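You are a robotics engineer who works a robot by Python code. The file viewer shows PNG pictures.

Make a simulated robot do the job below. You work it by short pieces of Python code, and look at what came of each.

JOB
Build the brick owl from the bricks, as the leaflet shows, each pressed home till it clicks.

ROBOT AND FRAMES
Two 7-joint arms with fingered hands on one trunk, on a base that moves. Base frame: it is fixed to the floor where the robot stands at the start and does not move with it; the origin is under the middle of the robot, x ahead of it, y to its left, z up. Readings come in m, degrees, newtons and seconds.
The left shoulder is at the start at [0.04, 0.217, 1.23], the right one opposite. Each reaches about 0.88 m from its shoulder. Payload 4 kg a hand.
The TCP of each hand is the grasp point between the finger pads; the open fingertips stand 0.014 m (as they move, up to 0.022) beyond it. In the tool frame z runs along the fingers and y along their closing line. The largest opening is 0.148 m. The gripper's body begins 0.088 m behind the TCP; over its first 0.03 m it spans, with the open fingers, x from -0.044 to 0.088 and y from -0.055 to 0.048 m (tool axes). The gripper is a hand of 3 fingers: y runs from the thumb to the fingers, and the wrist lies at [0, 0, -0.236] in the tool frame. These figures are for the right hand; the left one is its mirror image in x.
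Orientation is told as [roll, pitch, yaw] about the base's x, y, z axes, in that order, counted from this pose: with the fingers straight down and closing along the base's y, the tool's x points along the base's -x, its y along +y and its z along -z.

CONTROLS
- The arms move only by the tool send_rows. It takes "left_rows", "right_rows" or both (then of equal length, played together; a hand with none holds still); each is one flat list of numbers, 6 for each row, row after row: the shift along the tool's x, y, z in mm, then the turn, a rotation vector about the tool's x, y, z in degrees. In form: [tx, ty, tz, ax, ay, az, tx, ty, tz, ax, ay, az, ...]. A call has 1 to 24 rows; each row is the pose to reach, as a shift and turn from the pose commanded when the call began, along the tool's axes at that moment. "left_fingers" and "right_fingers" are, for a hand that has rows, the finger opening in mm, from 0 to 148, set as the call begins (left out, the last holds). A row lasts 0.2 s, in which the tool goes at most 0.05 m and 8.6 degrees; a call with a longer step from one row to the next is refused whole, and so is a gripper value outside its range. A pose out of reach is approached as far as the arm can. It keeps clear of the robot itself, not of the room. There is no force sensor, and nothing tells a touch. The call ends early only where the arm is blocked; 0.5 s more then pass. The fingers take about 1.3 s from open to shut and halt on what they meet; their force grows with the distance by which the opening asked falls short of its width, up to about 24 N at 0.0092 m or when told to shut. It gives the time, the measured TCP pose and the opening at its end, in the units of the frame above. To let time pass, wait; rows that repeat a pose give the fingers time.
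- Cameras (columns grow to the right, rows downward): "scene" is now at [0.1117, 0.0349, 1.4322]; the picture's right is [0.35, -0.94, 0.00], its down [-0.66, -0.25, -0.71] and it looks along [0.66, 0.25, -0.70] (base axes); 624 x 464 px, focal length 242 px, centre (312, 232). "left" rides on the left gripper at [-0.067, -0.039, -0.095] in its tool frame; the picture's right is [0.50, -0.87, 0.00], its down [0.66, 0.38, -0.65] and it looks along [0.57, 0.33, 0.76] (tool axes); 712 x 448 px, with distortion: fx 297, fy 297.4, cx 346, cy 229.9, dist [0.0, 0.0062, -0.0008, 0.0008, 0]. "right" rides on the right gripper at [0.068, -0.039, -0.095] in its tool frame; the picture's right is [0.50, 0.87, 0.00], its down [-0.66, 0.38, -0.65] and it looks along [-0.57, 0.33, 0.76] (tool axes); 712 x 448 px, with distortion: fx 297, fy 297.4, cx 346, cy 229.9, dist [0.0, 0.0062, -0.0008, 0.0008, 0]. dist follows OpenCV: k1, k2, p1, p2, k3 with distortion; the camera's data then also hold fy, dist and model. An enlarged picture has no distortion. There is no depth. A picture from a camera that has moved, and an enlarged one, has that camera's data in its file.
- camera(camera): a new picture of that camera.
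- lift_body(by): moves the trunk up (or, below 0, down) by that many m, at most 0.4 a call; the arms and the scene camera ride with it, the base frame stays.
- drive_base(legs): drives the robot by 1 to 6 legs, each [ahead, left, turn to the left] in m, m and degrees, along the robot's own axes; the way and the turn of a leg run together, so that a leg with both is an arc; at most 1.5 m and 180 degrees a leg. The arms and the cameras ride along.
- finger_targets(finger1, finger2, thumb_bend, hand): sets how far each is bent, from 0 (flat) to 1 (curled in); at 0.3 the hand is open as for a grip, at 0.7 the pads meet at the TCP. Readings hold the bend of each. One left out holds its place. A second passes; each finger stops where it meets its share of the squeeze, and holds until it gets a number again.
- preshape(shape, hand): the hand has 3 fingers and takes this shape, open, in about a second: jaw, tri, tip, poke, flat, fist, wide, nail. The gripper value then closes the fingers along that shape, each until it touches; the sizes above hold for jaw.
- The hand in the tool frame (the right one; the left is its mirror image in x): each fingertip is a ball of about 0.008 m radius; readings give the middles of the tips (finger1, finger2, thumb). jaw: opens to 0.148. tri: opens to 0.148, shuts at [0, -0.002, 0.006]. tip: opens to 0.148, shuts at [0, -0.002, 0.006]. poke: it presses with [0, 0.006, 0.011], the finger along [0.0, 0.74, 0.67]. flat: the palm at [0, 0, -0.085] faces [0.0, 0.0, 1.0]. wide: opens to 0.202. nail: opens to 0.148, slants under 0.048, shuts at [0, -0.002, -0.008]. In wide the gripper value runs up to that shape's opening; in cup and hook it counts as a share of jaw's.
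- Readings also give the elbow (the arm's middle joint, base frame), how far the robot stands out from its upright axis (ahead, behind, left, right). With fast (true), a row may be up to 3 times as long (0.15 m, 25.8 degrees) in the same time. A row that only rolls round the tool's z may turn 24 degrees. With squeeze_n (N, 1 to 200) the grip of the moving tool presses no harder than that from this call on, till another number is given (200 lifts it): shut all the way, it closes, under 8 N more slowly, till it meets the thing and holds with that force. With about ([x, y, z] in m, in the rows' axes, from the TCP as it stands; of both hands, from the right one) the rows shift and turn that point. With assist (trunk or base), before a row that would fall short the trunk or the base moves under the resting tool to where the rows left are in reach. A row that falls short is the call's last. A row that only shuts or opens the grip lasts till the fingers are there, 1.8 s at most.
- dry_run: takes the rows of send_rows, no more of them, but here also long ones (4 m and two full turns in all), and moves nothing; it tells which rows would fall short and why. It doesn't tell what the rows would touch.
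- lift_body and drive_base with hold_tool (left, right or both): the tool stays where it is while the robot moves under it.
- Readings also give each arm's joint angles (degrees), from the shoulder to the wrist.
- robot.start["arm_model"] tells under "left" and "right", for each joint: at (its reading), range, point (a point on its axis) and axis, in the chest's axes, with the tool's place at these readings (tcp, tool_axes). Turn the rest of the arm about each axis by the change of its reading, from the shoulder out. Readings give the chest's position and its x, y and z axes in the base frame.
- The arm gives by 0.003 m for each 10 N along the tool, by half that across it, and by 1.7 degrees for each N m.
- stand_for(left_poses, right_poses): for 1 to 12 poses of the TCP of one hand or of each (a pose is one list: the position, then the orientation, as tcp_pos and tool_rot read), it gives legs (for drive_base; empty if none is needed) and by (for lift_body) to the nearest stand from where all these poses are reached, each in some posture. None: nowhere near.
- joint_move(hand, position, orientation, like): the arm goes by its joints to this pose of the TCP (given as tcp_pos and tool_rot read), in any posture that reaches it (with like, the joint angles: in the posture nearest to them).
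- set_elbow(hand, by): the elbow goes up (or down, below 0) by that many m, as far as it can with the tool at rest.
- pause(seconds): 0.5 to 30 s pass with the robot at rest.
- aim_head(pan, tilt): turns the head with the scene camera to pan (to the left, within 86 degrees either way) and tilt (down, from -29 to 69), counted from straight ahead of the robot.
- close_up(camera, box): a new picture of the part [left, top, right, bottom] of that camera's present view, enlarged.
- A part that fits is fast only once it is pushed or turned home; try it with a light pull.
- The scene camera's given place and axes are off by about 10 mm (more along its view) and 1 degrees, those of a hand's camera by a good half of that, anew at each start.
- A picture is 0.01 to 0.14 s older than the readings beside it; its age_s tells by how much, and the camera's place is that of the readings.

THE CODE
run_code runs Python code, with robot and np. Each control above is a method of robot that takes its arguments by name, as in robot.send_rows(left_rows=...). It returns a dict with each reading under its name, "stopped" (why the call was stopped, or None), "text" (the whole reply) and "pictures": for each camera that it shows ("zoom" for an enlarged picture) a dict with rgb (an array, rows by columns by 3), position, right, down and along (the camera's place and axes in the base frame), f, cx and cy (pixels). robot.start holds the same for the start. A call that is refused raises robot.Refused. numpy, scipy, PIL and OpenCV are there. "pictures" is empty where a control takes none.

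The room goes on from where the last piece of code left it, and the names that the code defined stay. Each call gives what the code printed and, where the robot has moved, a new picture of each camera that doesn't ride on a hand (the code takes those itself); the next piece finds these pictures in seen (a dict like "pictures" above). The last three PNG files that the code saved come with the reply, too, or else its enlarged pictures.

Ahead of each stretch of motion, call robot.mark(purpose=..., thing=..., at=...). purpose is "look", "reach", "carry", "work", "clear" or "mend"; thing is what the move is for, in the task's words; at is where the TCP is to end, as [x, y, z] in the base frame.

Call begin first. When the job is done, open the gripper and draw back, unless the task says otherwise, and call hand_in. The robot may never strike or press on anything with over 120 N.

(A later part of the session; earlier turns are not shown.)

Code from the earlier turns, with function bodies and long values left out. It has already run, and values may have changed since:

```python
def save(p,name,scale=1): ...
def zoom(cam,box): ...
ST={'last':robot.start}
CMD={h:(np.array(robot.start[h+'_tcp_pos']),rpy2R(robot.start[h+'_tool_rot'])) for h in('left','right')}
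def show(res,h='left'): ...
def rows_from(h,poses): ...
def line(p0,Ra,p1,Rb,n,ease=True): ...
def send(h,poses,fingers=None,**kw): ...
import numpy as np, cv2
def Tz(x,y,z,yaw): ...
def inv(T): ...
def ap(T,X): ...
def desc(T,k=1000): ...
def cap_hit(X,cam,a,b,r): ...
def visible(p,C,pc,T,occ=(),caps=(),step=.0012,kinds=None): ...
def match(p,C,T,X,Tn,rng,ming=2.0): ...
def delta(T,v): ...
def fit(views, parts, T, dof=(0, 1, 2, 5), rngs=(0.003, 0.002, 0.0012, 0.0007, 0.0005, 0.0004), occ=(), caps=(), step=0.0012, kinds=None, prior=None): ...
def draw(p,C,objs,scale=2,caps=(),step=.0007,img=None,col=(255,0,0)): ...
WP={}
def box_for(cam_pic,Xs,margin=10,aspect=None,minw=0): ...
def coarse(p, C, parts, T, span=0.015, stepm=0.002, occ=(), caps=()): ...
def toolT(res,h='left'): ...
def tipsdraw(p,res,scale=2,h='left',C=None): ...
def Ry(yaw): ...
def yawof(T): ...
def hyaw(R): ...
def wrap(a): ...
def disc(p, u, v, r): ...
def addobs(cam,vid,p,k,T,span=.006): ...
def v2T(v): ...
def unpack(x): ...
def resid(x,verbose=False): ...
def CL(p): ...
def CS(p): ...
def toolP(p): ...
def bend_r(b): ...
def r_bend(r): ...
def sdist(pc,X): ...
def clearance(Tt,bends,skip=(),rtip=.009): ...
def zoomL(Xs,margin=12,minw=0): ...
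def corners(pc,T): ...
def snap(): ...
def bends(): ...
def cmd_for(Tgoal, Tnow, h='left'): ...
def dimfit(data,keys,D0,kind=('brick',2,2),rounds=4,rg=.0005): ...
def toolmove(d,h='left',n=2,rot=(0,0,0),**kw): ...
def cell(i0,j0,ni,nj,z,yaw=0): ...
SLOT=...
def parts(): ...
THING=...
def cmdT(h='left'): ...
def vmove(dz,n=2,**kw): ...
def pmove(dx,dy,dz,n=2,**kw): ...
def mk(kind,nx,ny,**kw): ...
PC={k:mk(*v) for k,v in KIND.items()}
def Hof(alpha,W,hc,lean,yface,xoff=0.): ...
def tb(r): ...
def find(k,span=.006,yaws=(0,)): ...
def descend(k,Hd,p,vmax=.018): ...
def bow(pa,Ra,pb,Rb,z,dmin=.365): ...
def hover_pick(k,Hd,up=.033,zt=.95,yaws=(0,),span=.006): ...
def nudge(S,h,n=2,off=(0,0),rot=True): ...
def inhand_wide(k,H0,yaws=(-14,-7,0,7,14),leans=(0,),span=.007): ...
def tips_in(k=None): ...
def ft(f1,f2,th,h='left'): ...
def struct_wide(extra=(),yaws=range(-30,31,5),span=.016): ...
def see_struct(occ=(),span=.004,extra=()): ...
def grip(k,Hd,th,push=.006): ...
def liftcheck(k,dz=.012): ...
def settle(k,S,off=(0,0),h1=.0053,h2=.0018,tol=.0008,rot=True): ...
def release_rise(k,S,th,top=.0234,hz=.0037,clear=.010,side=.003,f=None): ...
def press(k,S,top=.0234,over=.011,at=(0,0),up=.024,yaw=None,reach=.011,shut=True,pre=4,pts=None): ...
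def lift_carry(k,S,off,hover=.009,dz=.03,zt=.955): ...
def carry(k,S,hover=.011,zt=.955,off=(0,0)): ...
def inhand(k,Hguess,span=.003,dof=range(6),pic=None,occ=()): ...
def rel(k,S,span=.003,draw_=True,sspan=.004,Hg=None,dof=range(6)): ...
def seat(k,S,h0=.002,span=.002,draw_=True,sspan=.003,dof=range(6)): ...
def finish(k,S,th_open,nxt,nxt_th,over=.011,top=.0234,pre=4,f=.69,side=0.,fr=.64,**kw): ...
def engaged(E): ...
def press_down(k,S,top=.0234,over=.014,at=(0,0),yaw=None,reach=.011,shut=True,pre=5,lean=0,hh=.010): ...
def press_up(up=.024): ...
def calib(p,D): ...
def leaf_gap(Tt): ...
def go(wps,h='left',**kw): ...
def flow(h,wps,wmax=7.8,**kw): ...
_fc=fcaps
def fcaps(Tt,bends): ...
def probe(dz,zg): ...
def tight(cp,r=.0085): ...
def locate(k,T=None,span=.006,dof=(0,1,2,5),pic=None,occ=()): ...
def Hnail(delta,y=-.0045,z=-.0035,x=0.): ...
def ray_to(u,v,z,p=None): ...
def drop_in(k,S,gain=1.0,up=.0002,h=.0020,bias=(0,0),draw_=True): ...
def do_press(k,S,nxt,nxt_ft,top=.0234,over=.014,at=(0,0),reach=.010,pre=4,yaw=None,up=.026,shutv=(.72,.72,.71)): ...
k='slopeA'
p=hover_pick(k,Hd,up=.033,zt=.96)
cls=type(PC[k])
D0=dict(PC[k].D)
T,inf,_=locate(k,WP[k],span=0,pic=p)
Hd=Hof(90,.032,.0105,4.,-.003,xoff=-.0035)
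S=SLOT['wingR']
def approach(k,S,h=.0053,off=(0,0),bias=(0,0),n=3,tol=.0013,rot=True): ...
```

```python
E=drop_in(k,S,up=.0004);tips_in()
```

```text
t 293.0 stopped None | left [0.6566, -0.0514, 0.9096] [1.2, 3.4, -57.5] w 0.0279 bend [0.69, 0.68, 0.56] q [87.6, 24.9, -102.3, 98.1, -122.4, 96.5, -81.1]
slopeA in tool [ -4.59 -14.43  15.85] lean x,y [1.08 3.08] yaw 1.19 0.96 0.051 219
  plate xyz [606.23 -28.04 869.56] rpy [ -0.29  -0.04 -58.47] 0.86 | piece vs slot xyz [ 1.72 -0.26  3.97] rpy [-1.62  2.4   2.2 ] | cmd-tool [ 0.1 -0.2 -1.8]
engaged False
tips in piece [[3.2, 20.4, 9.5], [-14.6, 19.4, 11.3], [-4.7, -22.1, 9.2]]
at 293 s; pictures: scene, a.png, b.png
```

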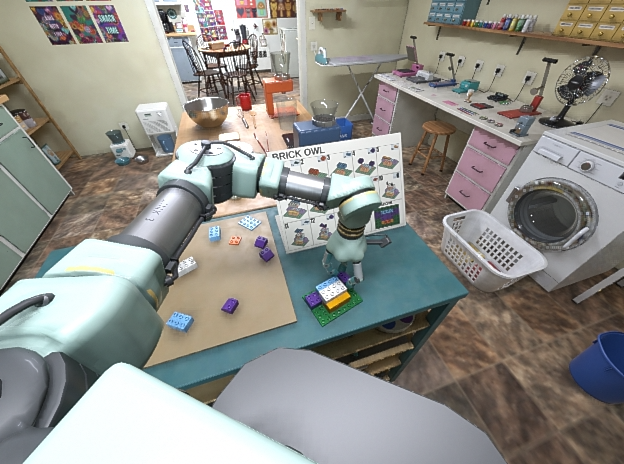

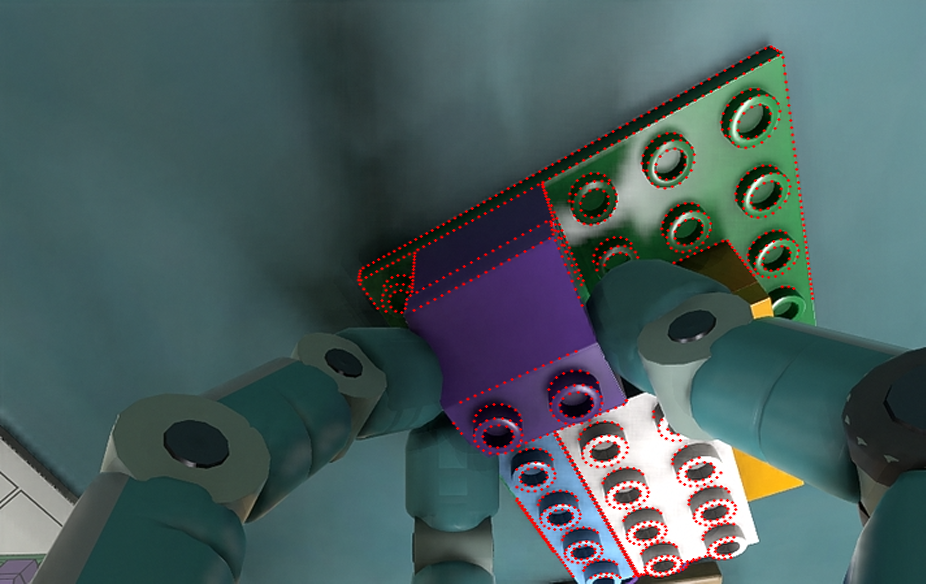

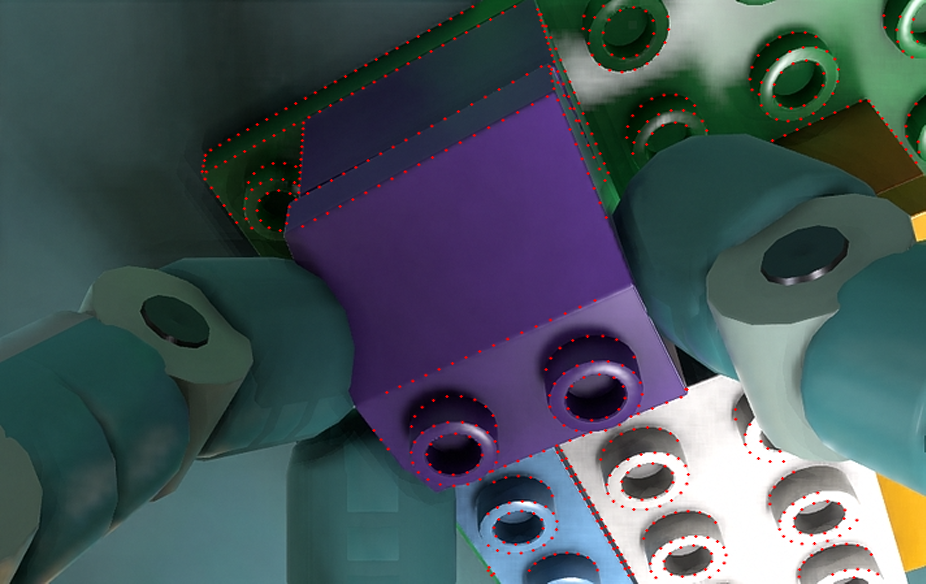

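```python
release_rise(k,S,.51,top=.0234,side=0.,f=.645,clear=.006)
E=seat(k,S,.004,span=.003)
```

```text
t 294.4 bend [0.64, 0.64, 0.51] tips [[-15.5, 9.8, 6.6], [16.2, 9.9, 6.1], [0.6, -43.9, 6.1]] w 0.0409 
t 295.7 stopped None | left [0.6551, -0.051, 0.9333] [1.3, 3.5, -57.4] w 0.0404 bend [0.64, 0.64, 0.51] q [90.2, 25.2, -101.7, 99.1, -120.7, 98.4, -81.7]
  plate xyz [598.12 -22.2  869.94] rpy [ -0.23   0.03 -56.13] 0.83 | slopeA vs slot xyz [ 6.86 -2.6   8.82] rpy [ 4.22 -1.94 -3.76] 0.31 239 | tcp vs slot [ 8.7 14.9 43.8] | cmd-tool [ 0.2  0.3 -0.2]
at 296 s; pictures: scene, a.png, b.png
```

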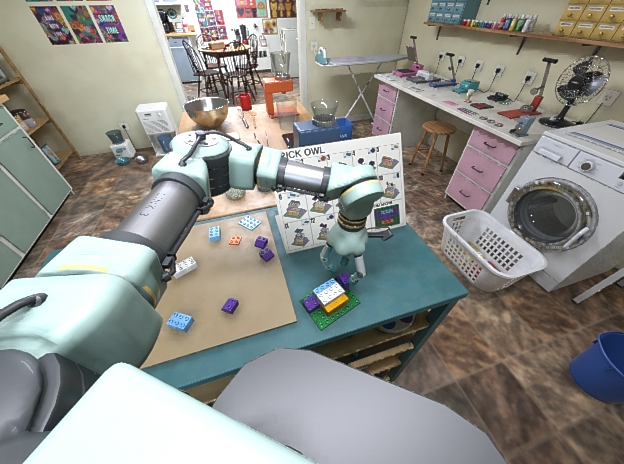

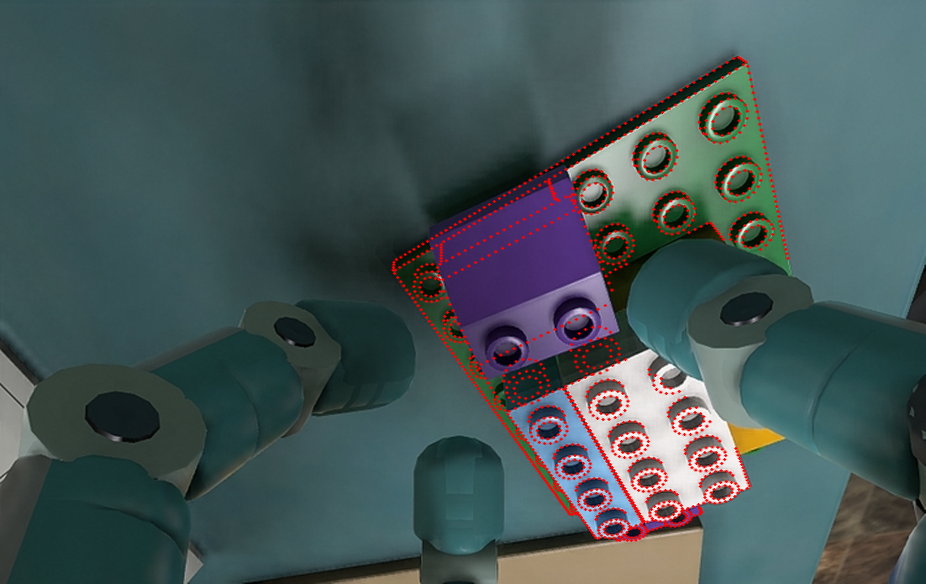

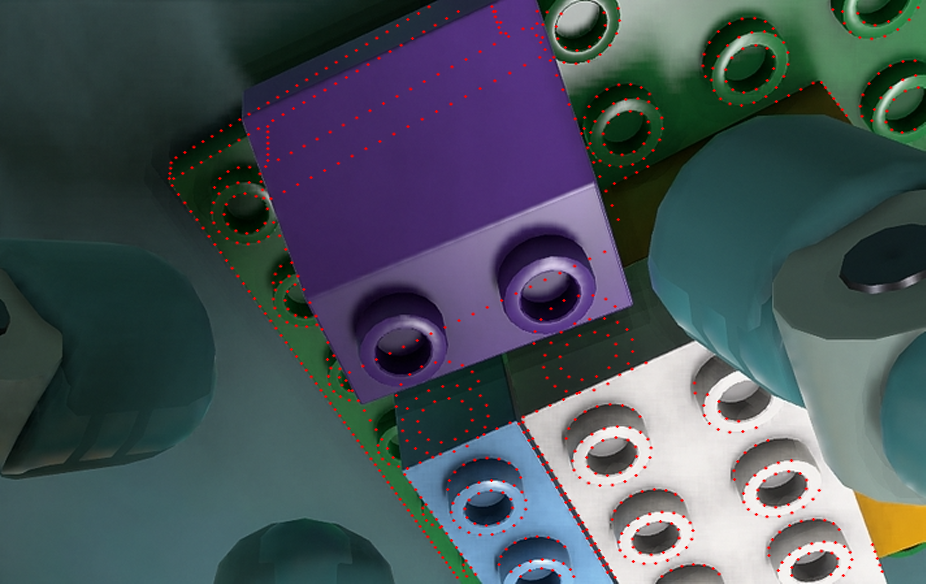

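```python
T=ST['TPm'];best=None
for dx in (.010,.013,.016):
    Tb,inf,pp=locate(k,T@S@Tz(dx,0,.004,0),span=.005,dof=range(6),occ=[(pc,T@Tp) for pc,Tp in parts()[1:]])
    print(desc(inv(T@S)@Tb),inf['inl'],inf['n'])
    if best is None or inf['inl']>best[1]['inl']: best=(Tb,inf,pp)
Tb,inf,pp=best
save(draw(pp,CL(pp),[(PC[k],Tb)],step=.0015,scale=1.3),'a.png')
save(zoom('scene',[300,262,380,322])['rgb'],'b.png')
print(desc(T))
```

```text
xyz [12.08 -3.4   3.87] rpy [ 0.52  0.65 -6.49] 0.97 251
xyz [12.08 -3.39  3.88] rpy [ 0.54  0.66 -6.5 ] 0.96 251
xyz [12.07 -3.42  3.88] rpy [ 0.42  0.69 -6.42] 0.96 251
xyz [598.12 -22.2  869.94] rpy [ -0.23   0.03 -56.13]
at 296 s; pictures: a.png, b.png
```

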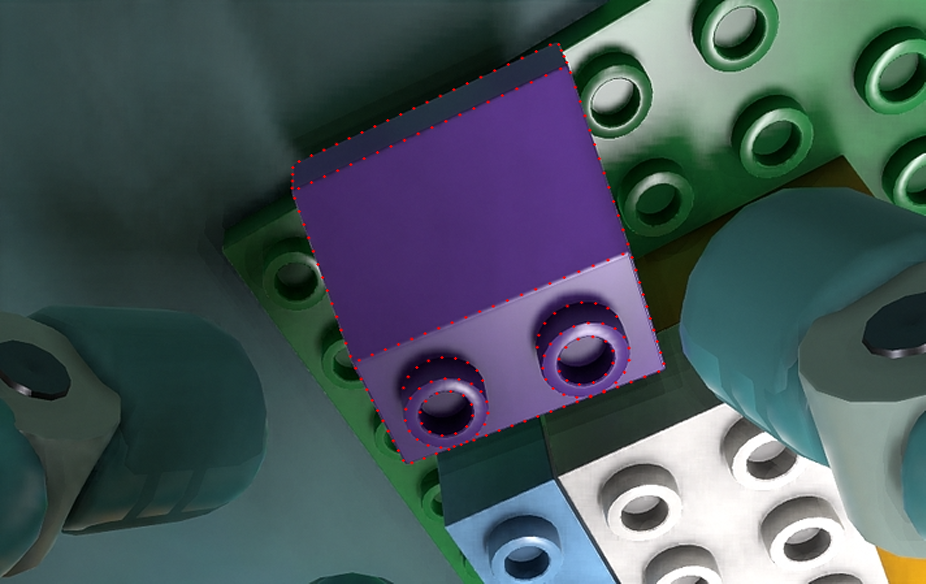

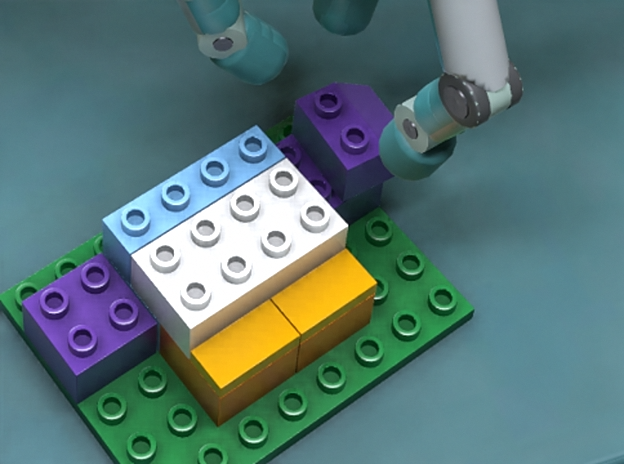

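```python
robot.mark(purpose='mend',thing=THING[k],at=[float(x) for x in Tb[:3,3]+[0,0,.015]])
ft(.69,.69,.505)
Tb_=Tz(Tb[0,3],Tb[1,3],Tb[2,3],yawof(Tb));WP[k]=Tb_
Hd=Hof(90,.0315,.0088,4.,-.0018,xoff=-.0003)
descend(k,Hd,pp,vmax=.016)
snap();H,inf,p=inhand(k,Hd,span=.003);ST['H']=H;tips_in()
save(draw(p,CL(p),[(PC[k],toolP(p)@H)],step=.001,scale=1.3,caps=fcaps(toolP(p),bends())),'b.png')
```

```text
t 296.6 bend [0.69, 0.69, 0.5] tips [[-9.2, 4.7, 5.8], [9.2, 5.4, 6.2], [-0.1, -45.4, 5.8]] w 0.0356 
clear {'slopeA': np.float64(-0.0)}
t 297.9 stopped None | left [0.6587, -0.0566, 0.9091] [4.1, 0.4, -62.7] w 0.0356 bend [0.69, 0.69, 0.5] q [88.4, 24.8, -103.7, 101.5, -126.1, 94.2, -80.9]
slopeA in tool [ -0.26 -19.5   14.41] lean x,y [-0.51  4.04] yaw 2.45 0.94 0.037 260
tips in piece [[9.9, 23.1, 10.4], [-8.5, 24.7, 9.9], [-1.4, -26.4, 6.8]]
at 298 s; pictures: scene, b.png
```

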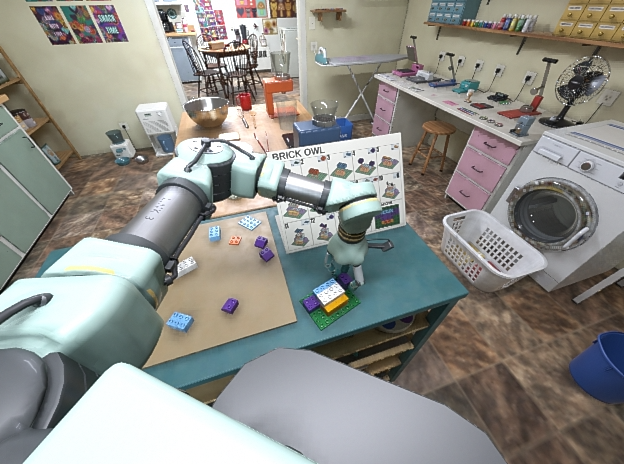

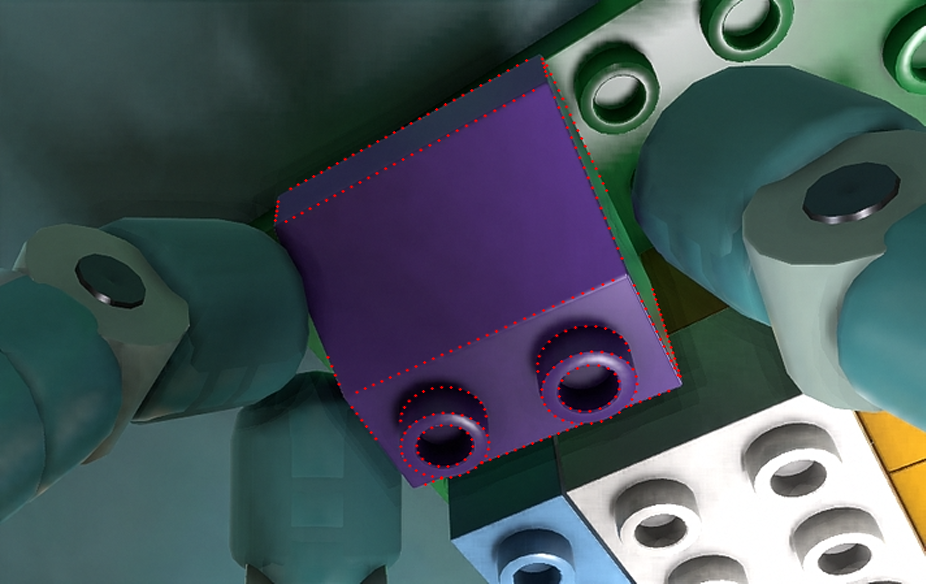

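```python
toolmove([0,0,.0012],n=1,rot=(0,0,0))
H=grip(k,ST['H'],.59,push=.005)
```

```text
t 299.5 bend [0.67, 0.68, 0.59] tips [[-8.7, 8.7, 6.7], [8.0, 9.1, 6.9], [0.2, -32.8, 8.0]] w 0.0277 
slopeA in tool [ -0.12 -11.67  13.72] lean x,y [-1.65  2.31] yaw -0.35 0.95 0.047 205
tips in piece [[8.2, 20.1, 8.1], [-8.4, 20.4, 7.4], [-0.4, -21.4, 4.8]]
at 300 s; pictures: scene, b.png
```

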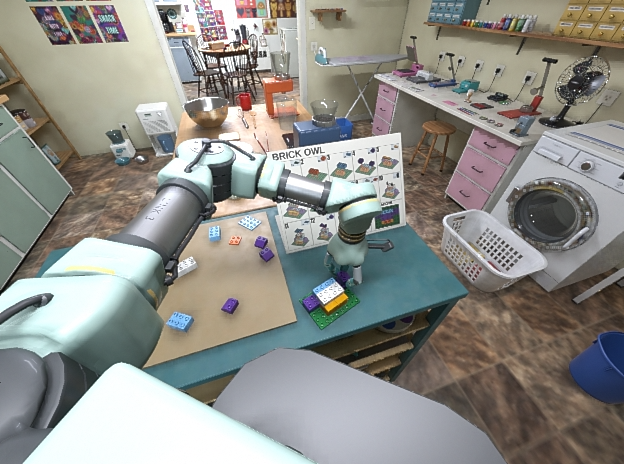

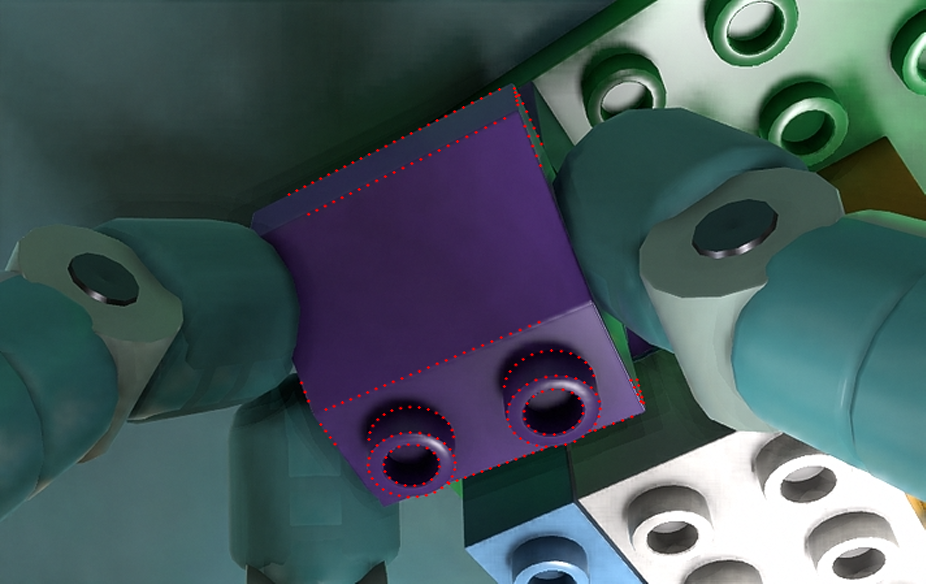

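```python
WP.pop(k,None)
E=rel(k,S,span=.001,sspan=.004,draw_=False)
robot.mark(purpose='carry',thing=THING[k],at=[float(x) for x in (ST['TP']@S@inv(ST['H']))[:3,3]])
Gp=Tz(.002,0,.0068,0)@S@inv(ST['H']);G=cmdT()@inv(ST['Tt_in_P'])@Gp;p0,Rc=CMD['left']
res=send('left',[(p0+[0,0,.004],Rc)]+line(p0+[0,0,.004],Rc,G[:3,3],G[:3,:3],3));show(res)
E=rel(k,S,span=.002,sspan=.003);tips_in()
```

```text
slopeA in tool [ -0.15 -11.67  13.7 ] lean x,y [-1.59  2.28] yaw -0.37 0.92 0.046 205
  plate xyz [600.1  -20.67 869.21] rpy [ -0.02   0.02 -55.21] 0.9 | piece vs slot xyz [12.81 -0.01  4.02] rpy [ 1.74  1.86 -7.72] | cmd-tool [ 0.1 -0.1 -0.5]
t 300.8 stopped None | left [0.6521, -0.0453, 0.9083] [2.1, -1.9, -54.9] w 0.0275 bend [0.67, 0.68, 0.59] q [86.8, 28.1, -101.5, 105.1, -127.3, 93.7, -72.5]
slopeA in tool [  0.07 -11.91  13.88] lean x,y [-1.47  2.33] yaw 0.1 0.94 0.043 205
  plate xyz [600.77 -20.2  870.15] rpy [ -0.3   -0.06 -54.98] 0.88 | piece vs slot xyz [3.47 0.21 5.58] rpy [ 0.11 -0.3   0.22] | cmd-tool [-2.1  0.3 -0.4]
tips in piece [[8.6, 20.3, 8.2], [-8.1, 20.7, 7.6], [-0.3, -21.1, 5.0]]
at 301 s; pictures: scene, a.png, b.png
```

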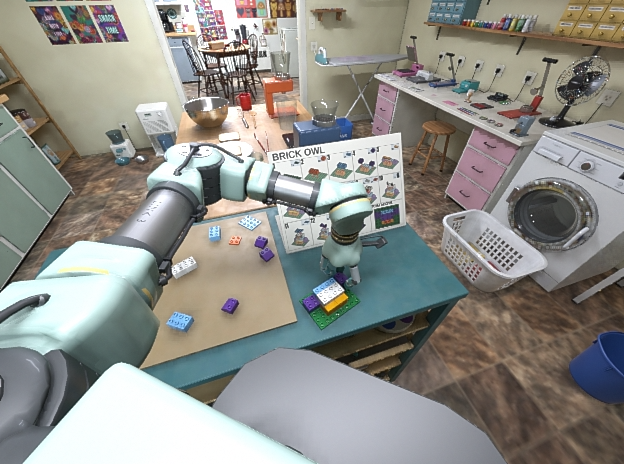

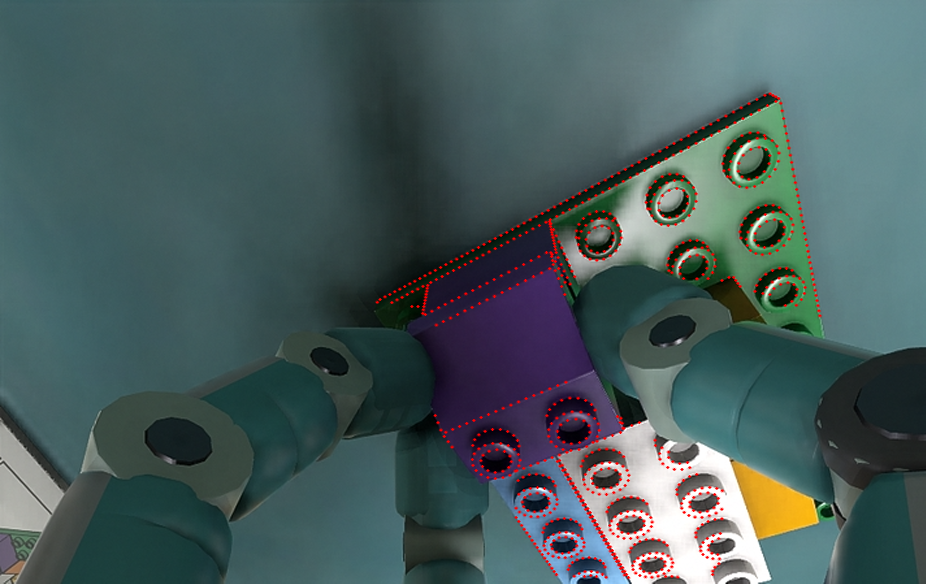

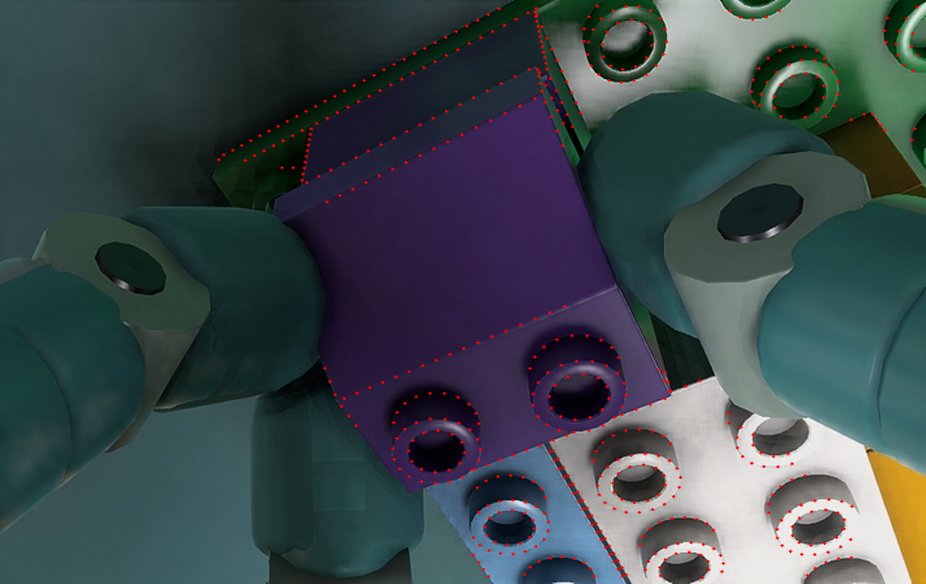

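```python
E=approach(k,S,h=.0054,off=(0,0),n=2,tol=.0009,rot=False)
```

```text
t 301.5 stopped None | left [0.6496, -0.0435, 0.9095] [2.1, -1.8, -54.9] w 0.0275 bend [0.67, 0.68, 0.59] q [86.8, 28.6, -101.6, 106.0, -127.5, 93.7, -72.0]
slopeA in tool [  0.01 -11.88  13.79] lean x,y [-1.57  2.19] yaw 0.02 0.94 0.044 205
  plate xyz [601.13 -19.95 870.6 ] rpy [ -0.1   -0.03 -55.13] 0.88 | piece vs slot xyz [-0.46 -0.18  5.62] rpy [ 0.05 -0.21  0.36] | cmd-tool [-1.9 -0.1 -1. ]
t 302.4 stopped None | left [0.6497, -0.0435, 0.9071] [2.1, -1.8, -54.9] w 0.0275 bend [0.67, 0.68, 0.59] q [86.6, 28.5, -101.7, 105.8, -127.6, 93.5, -72.0]
slopeA in tool [  0.08 -11.86  13.81] lean x,y [-1.85  2.09] yaw -0.06 0.94 0.042 205
  plate xyz [600.71 -20.7  870.23] rpy [ -0.14   0.02 -55.02] 0.88 | piece vs slot xyz [ 0.22 -0.44  3.75] rpy [0.17 0.05 0.15] | cmd-tool [-1.3  1.1 -2.3]
engaged True
tips in piece [[8.5, 20.3, 8.1], [-8.2, 20.7, 7.4], [-0.3, -21.1, 5.0]]
at 302 s; pictures: scene, a.png, b.png
```

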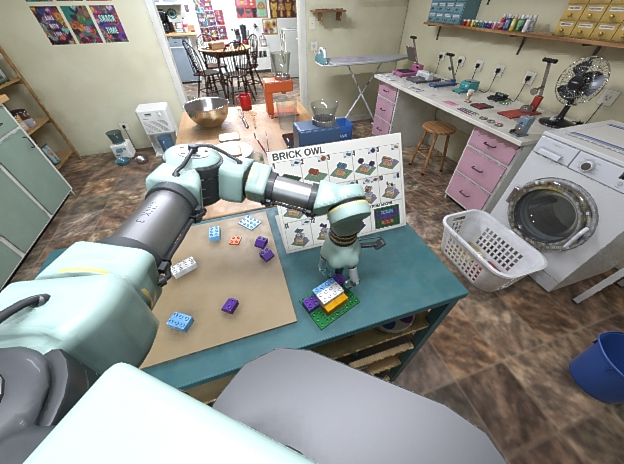

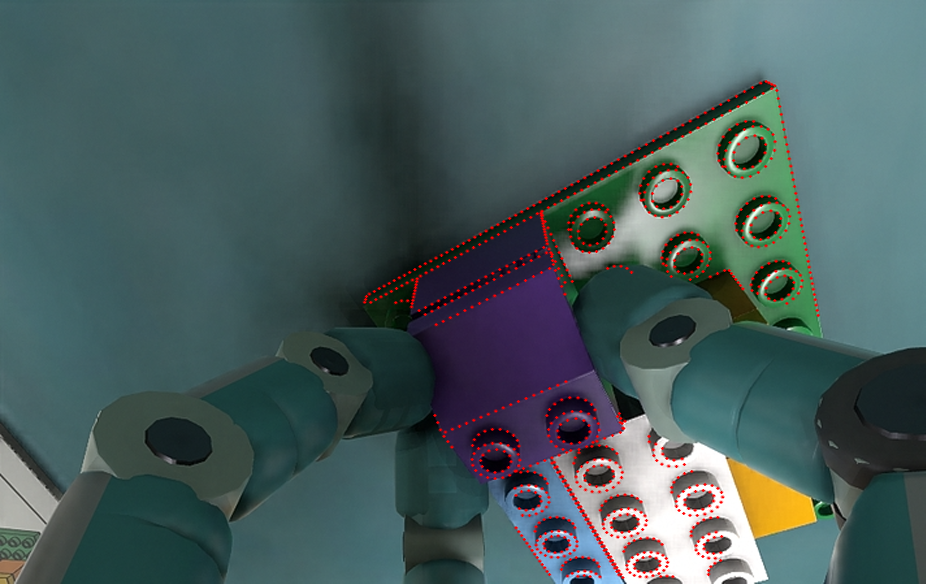

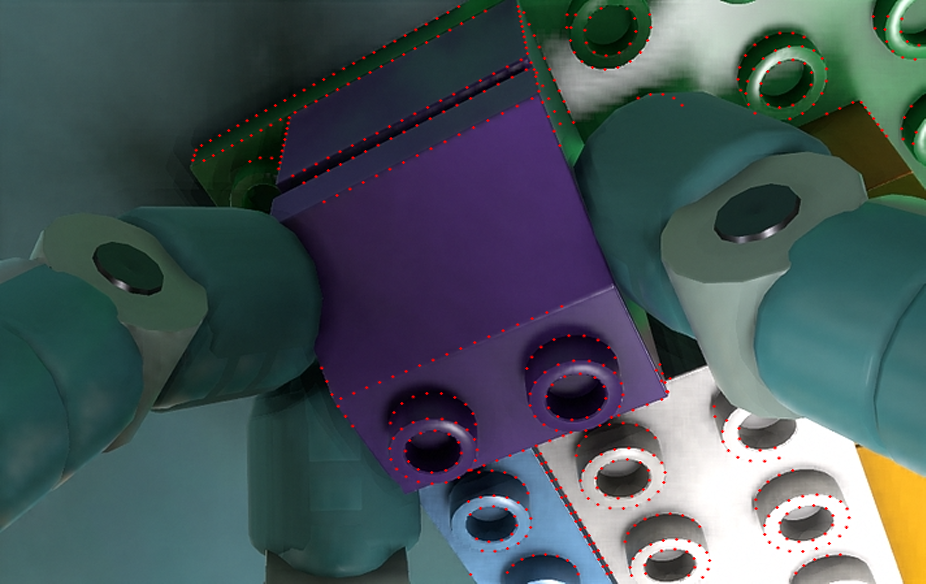

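```python
pmove(0,.0003,-.004,n=2);E=rel(k,S,span=.002,sspan=.002,draw_=False);tips_in()
```

```text
cmd z 901.0 t 303.1 stopped None | left [0.6482, -0.0429, 0.9061] [2.0, -1.8, -55.0] w 0.0275 bend [0.67, 0.68, 0.59] q [86.4, 28.6, -101.7, 105.6, -127.7, 93.2, -72.1]
slopeA in tool [  0.   -11.94  13.43] lean x,y [-1.77  2.36] yaw -0.17 0.93 0.035 206
  plate xyz [600.21 -21.06 869.8 ] rpy [ -0.18  -0.1  -55.16] 0.87 | piece vs slot xyz [-0.23  0.04  2.84] rpy [-0.14 -0.07  0.14] | cmd-tool [-0.7  0.8 -4.7]
tips in piece [[8.4, 20.4, 7.8], [-8.3, 20.7, 7.1], [-0.3, -21.1, 4.6]]
at 303 s; pictures: scene, 835_zoom.png, 836_zoom.png
```

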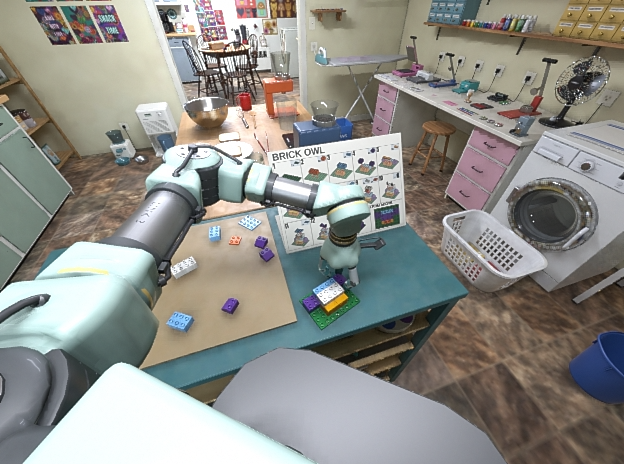

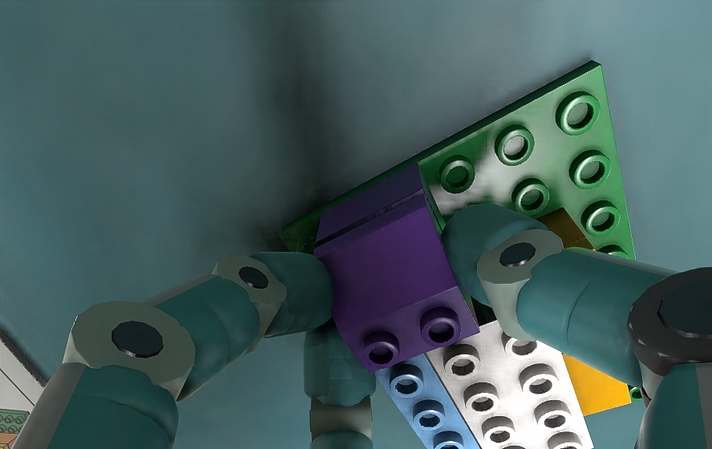

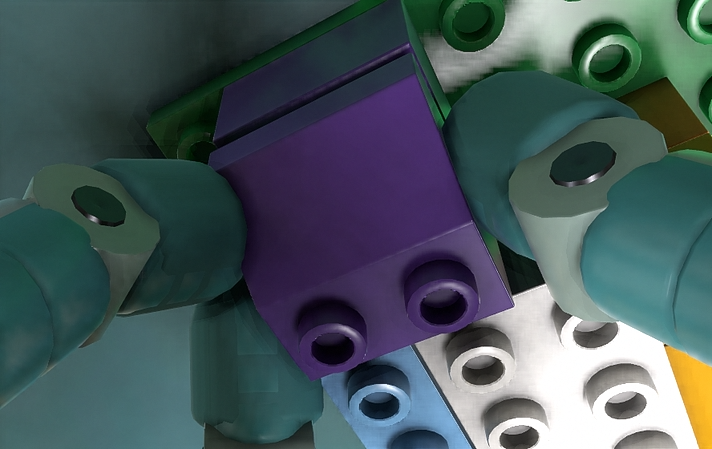

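```python
pmove(0,0,.0032,n=1)
release_rise(k,S,.52,top=.0234,side=0.,f=.66,clear=.008)
E=seat(k,S,.003,span=.002)
```

```text
cmd z 904.2 t 303.6 stopped None | left [0.6483, -0.0429, 0.9062] [1.9, -1.8, -54.9] w 0.0275 bend [0.67, 0.68, 0.59] q [86.4, 28.6, -101.6, 105.7, -127.6, 93.3, -72.1]
t 304.6 bend [0.66, 0.66, 0.52] tips [[-13.4, 8.1, 6.9], [12.7, 9.1, 6.4], [-0.1, -43.1, 6.4]] w 0.0373 
t 305.9 stopped None | left [0.6483, -0.0433, 0.9352] [2.0, -1.9, -54.7] w 0.0364 bend [0.66, 0.66, 0.52] q [89.8, 28.9, -100.7, 107.1, -125.3, 95.7, -72.7]
  plate xyz [597.43 -21.41 870.58] rpy [ -0.11   0.17 -55.79] 0.87 | slopeA vs slot xyz [-0.16 -0.12  2.81] rpy [-0.84 -0.08  0.44] 0.89 276 | tcp vs slot [-0.9 14.4 46. ] | cmd-tool [-0.1  0.2 -1. ]
at 306 s; pictures: scene, a.png, b.png
```

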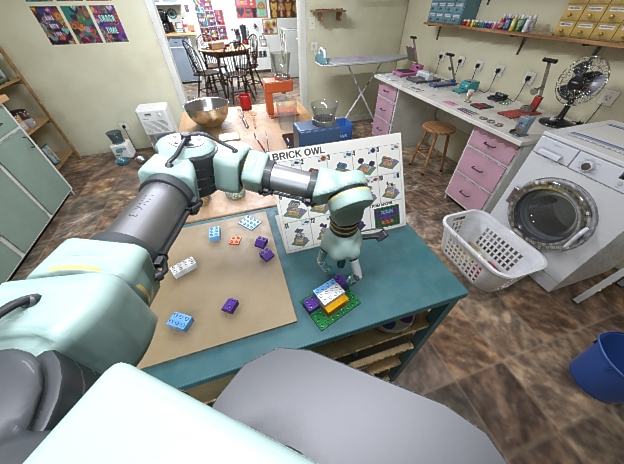

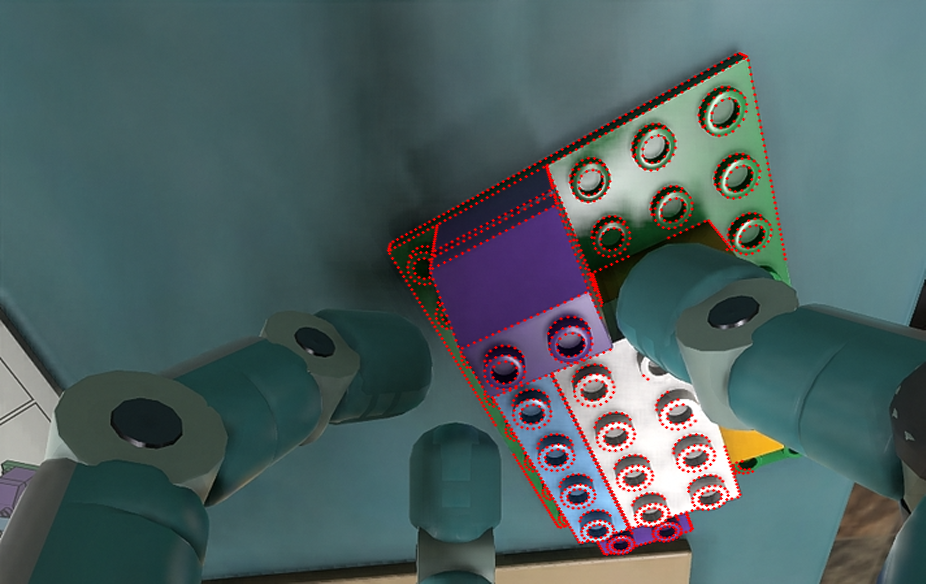

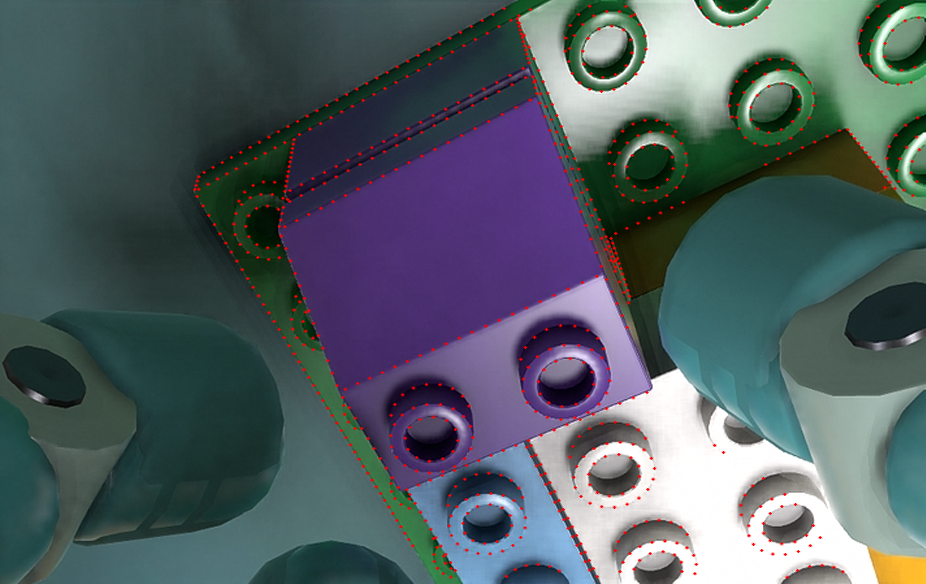

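```python
LB=np.array([.771,.101,.86]);LU=np.array([.954,.145,1.11])-LB;LR=np.array([.865,-.297,.86])-LB
def leaf_d(X):
    X=np.atleast_2d(X);A=np.stack([LU,LR],1);uv=np.clip(np.linalg.lstsq(A,(X-LB).T,rcond=None)[0],0,1);return np.linalg.norm(X-(LB+(A@uv).T),axis=1)
def leaf_fingers(G,b):
    return round(1e3*min((leaf_d(a+(c-a)*np.linspace(0,1,8)[:,None])-r).min() for a,c,r in _fc(G,b)),1)
for q,al in (('slopeC',-90),('slopeC',90),('slopeD',-90),('slopeB',90),('slopeB',-90)):
    G=WP[q]@inv(Hof(al,.0315,.0095,3.,-.003))
    print(q,al,'yaw',round(hyaw(G[:3,:3]),1),'leaf',round(leaf_gap(G),3),'fingers',leaf_fingers(G,[.69,.69,.49]),clearance(G,[.69,.69,.49],skip=(q,),rtip=.009))
G=WP['slopeD']@inv(Hof(-90,.0315,.0095,3.,-.003))
r_=robot.dry_run(left_rows=rows_from('left',[(np.r_[.6,.1,.96],Ry(-85)),(G[:3,3]+[0,0,.05],G[:3,:3]),(G[:3,3],G[:3,:3])]));print(r_['text'][:500])
print([ (j.get('range')) for j in robot.start['arm_model']['left']['joints']] if 'joints' in robot.start['arm_model']['left'] else robot.start['arm_model']['left'])
```

```text
slopeC -90 yaw 47.8 leaf 0.017 fingers 20.8 {}
slopeC 90 yaw -132.2 leaf 0.032 fingers 22.7 {'slopeB': np.float64(5.1)}
slopeD -90 yaw -112.0 leaf 0.17 fingers 180.9 {}
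slopeB 90 yaw 156.3 leaf -0.009 fingers 1.7 {'slopeC': np.float64(-7.2)}
slopeB -90 yaw -23.7 leaf -0.02 fingers 30.0 {'slopeC': np.float64(8.0)}
every row is in reach
left fingertips at the last pose, as now bent (base frame): [[0.604, 0.209, 0.882], [0.614, 0.233, 0.882], [0.563, 0.24, 0.88]]
{'at': [-5.95, 120.26, 12.21, 121.88, -89.81, 93.98, -84.28], 'range': [[-66.0, 170.0], [-23.0, 147.0], [-147.0, 147.0], [2.0, 144.0], [-164.0, 164.0], [-164.0, 164.0], [-172.0, 172.0]], 'point': [[0.0356, 0.1442, 0.0012], [0.0356, 0.2144, 0.0013], [0.0411, 0.3089, 0.0564], [0.0838, 0.5263, 0.1875], [0.1732, 0.4981, 0.1844], [0.3271, 0.3949, 0.1477], [0.3274, 0.395, 0.0927]], 'axis': [[0.0, -1.0, -0.0018], [0.995, 0.0002, -0.1001], [-0.0504, -0.8629, -0.5029], [0.126, 0.494, -0.8603], [-0.8147, 0.5463, 0.1944], [0.083, 0.8603, 0.503], [-0.0063, -0.0026, 1.0]], 'slides': [False, False, False, False, False, False, False], 'tcp': [0.3286, 0.3955, -0.088], 'tool_axes': [[-1.0, -0.0001, -0.0063], [-0.0002, 1.0, 0.0026], [0.0063, 0.0026, -1.0]]}
at 306 s; pictures: scene
```

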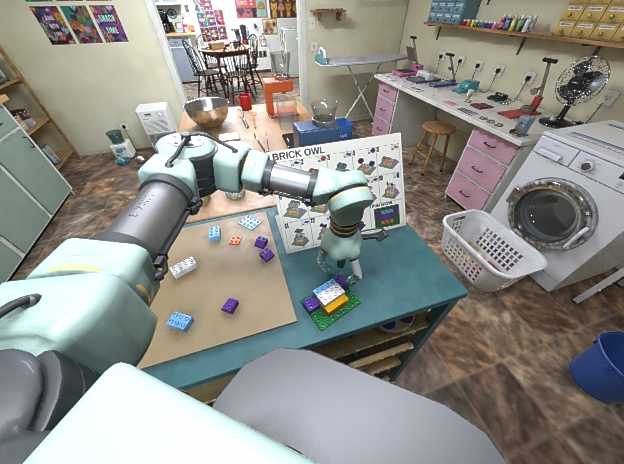

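```python
E=do_press(k,S,'slopeD',(.69,.69,.495),over=.014,at=(.0,0),yaw=yawof(ST['TP'])-30,pre=5)
```

```text
t 306.8 bend [0.71, 0.71, 0.69] tips [[-5.8, 2.2, 5.6], [7.2, 2.4, 4.7], [0.2, -12.8, 8.0]] w 0.0023 
t 309.6 stopped None | left [0.6342, -0.0523, 0.9237] [-0.5, -0.1, -85.8] w 0.0 bend [0.69, 0.69, 0.7] q [90.4, 26.5, -104.1, 104.2, -119.5, 90.9, -103.0]
[[-0.0069, 0.0074, 0.0059], [0.0074, 0.0069, 0.0071], [-0.0001, -0.0025, 0.0045]]
t 311.1 stopped None | left [0.6362, -0.0517, 0.9484] [-0.2, 0.0, -85.7] w 0.0 bend [0.7, 0.7, 0.7] q [93.7, 27.3, -103.3, 106.1, -117.9, 92.9, -103.1]
t 312.1 bend [0.69, 0.69, 0.53] tips [[-9.7, 4.8, 6.5], [8.5, 4.9, 6.4], [0.1, -40.6, 6.6]] w 0.031 
  plate xyz [597.56 -21.07 869.21] rpy [ -0.19   0.03 -55.68] 0.84 | slopeA vs slot xyz [-0.21  0.29 -0.59] rpy [0.05 0.43 0.13] 0.84 197 | tcp vs slot [-1.5 -0.1 59.4] | cmd-tool [ 0.6 -1.6 -0. ]
SEATED slopeA
at 312 s; pictures: scene, a.png, b.png
```

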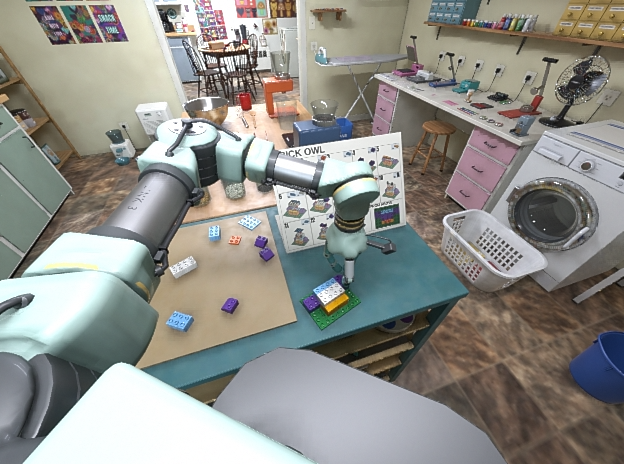

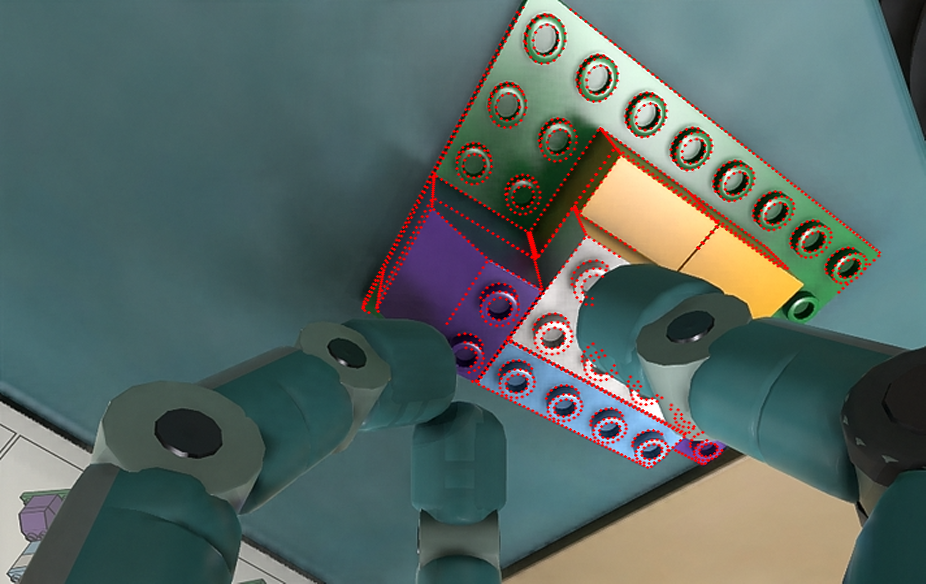

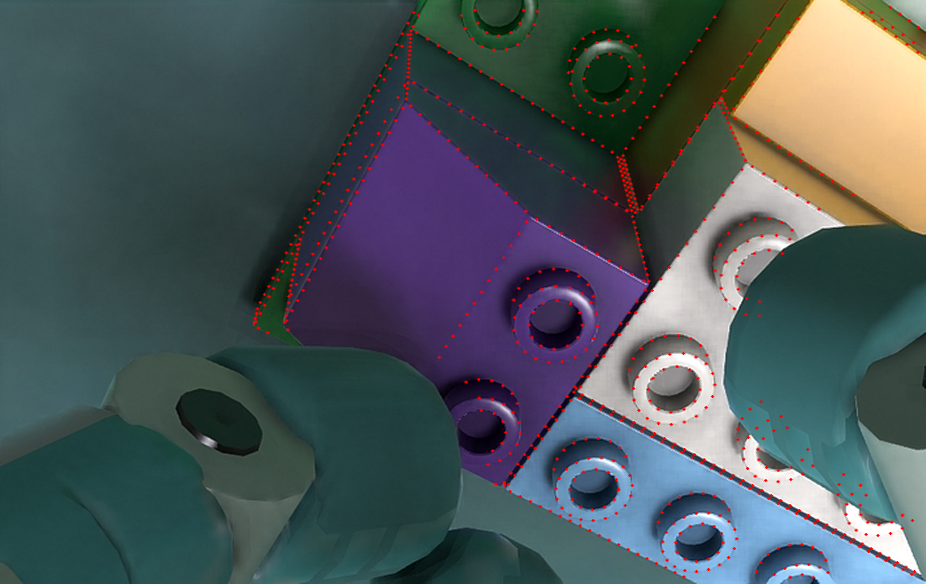

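```python
k='slopeD'
Hd=Hof(-90,.0315,.009,2.,-.003,xoff=0.)
p=hover_pick(k,Hd,up=.033,zt=.96)
```

```text
hand yaw -112.0 {'slopeD': np.float64(-1.4)}
t 315.3 stopped None | left [0.6008, 0.2249, 0.9227] [2.1, -0.2, -112.0] w 0.0375 bend [0.69, 0.69, 0.49] q [100.9, 73.8, -119.6, 135.2, -129.2, 87.3, -142.7]
elbow [0.534, 0.4932, 1.2431]
slopeD xyz [584.25 230.24 871.53] rpy [ 0.    0.   68.25] 0.89 0.07 305 moved [ 0.  -0.6  0.1] cmd-tool [-1.5  1.1 -2.2]
at 315 s; pictures: scene, a.png
```

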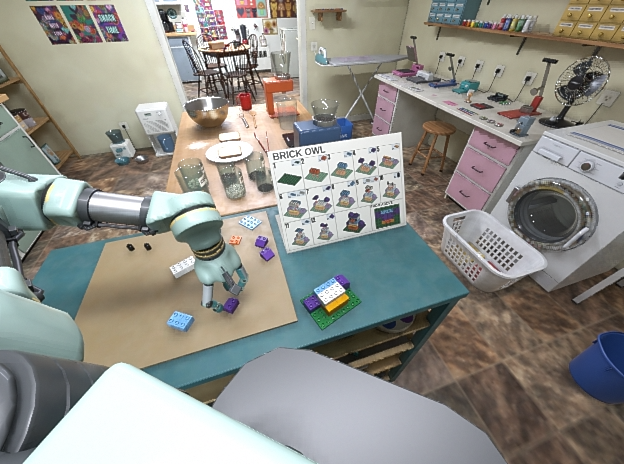

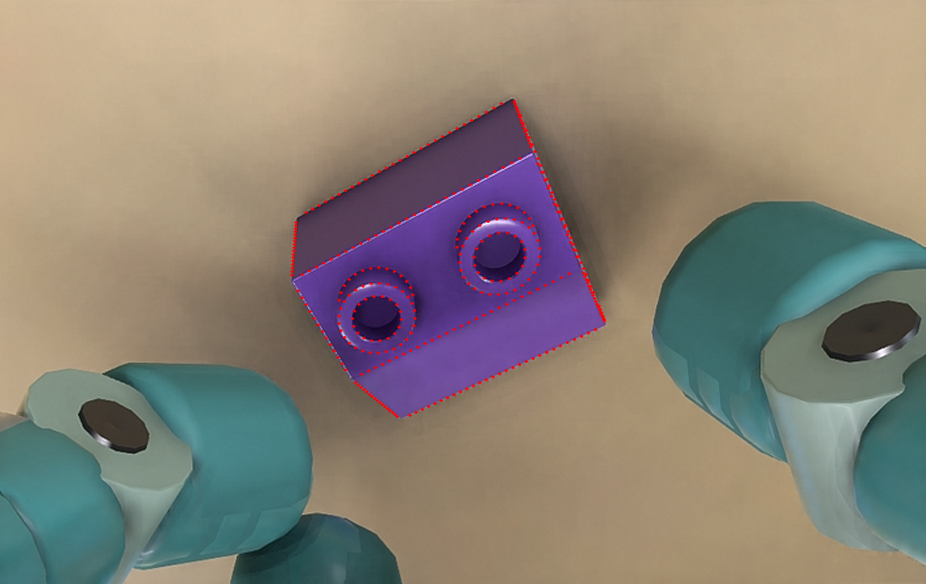

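```python
descend(k,Hd,p)
snap();H,inf,p=inhand(k,Hd,span=.003,dof=(0,1,2,5));ST['H']=H;tips_in()
t=ap(inv(H),np.array(ST['last']['left_fingertips']));xm=t[:2,0].mean();hm=t[:2,2].mean();print(xm,hm)
if abs(xm+.0002)>.0009 or abs(hm-.0098)>.0012:
    d=H[:3,:3]@np.array([-(xm+.0002),0,.0098-hm]);show(toolmove(d,n=1))
H=grip(k,H,.592,push=.006)
```

```text
clear {'slopeD': np.float64(1.3)}
t 316.6 stopped None | left [0.6007, 0.224, 0.8874] [2.0, 0.1, -112.0] w 0.0375 bend [0.69, 0.69, 0.49] q [94.9, 72.3, -120.8, 133.4, -133.2, 82.0, -139.0]
slopeD in tool [  1.28 -19.3   13.97] lean x,y [0. 2.] yaw 179.33 0.99 0.065 284
tips in piece [[-10.7, -24.0, 8.3], [7.5, -23.8, 8.4], [-1.1, 28.3, 6.7]]
-0.0015939993373264572 0.008355511209086836
t 317.1 stopped None | left [0.6002, 0.2253, 0.8878] [2.2, 0.0, -111.9] w 0.0375 bend [0.69, 0.69, 0.49] q [95.0, 72.5, -120.8, 133.4, -133.1, 82.1, -139.2]
t 318.2 bend [0.67, 0.67, 0.59] tips [[-8.1, 9.9, 7.1], [8.9, 9.6, 6.5], [-0.5, -32.1, 6.4]] w 0.0277 
slopeD in tool [  0.88 -11.03  15.88] lean x,y [-0.28  2.16] yaw -179.64 1.0 0.048 202
tips in piece [[-9.1, -20.5, 9.6], [7.9, -20.3, 10.1], [-1.2, 21.4, 8.7]]
at 318 s; pictures: scene, b.png
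```

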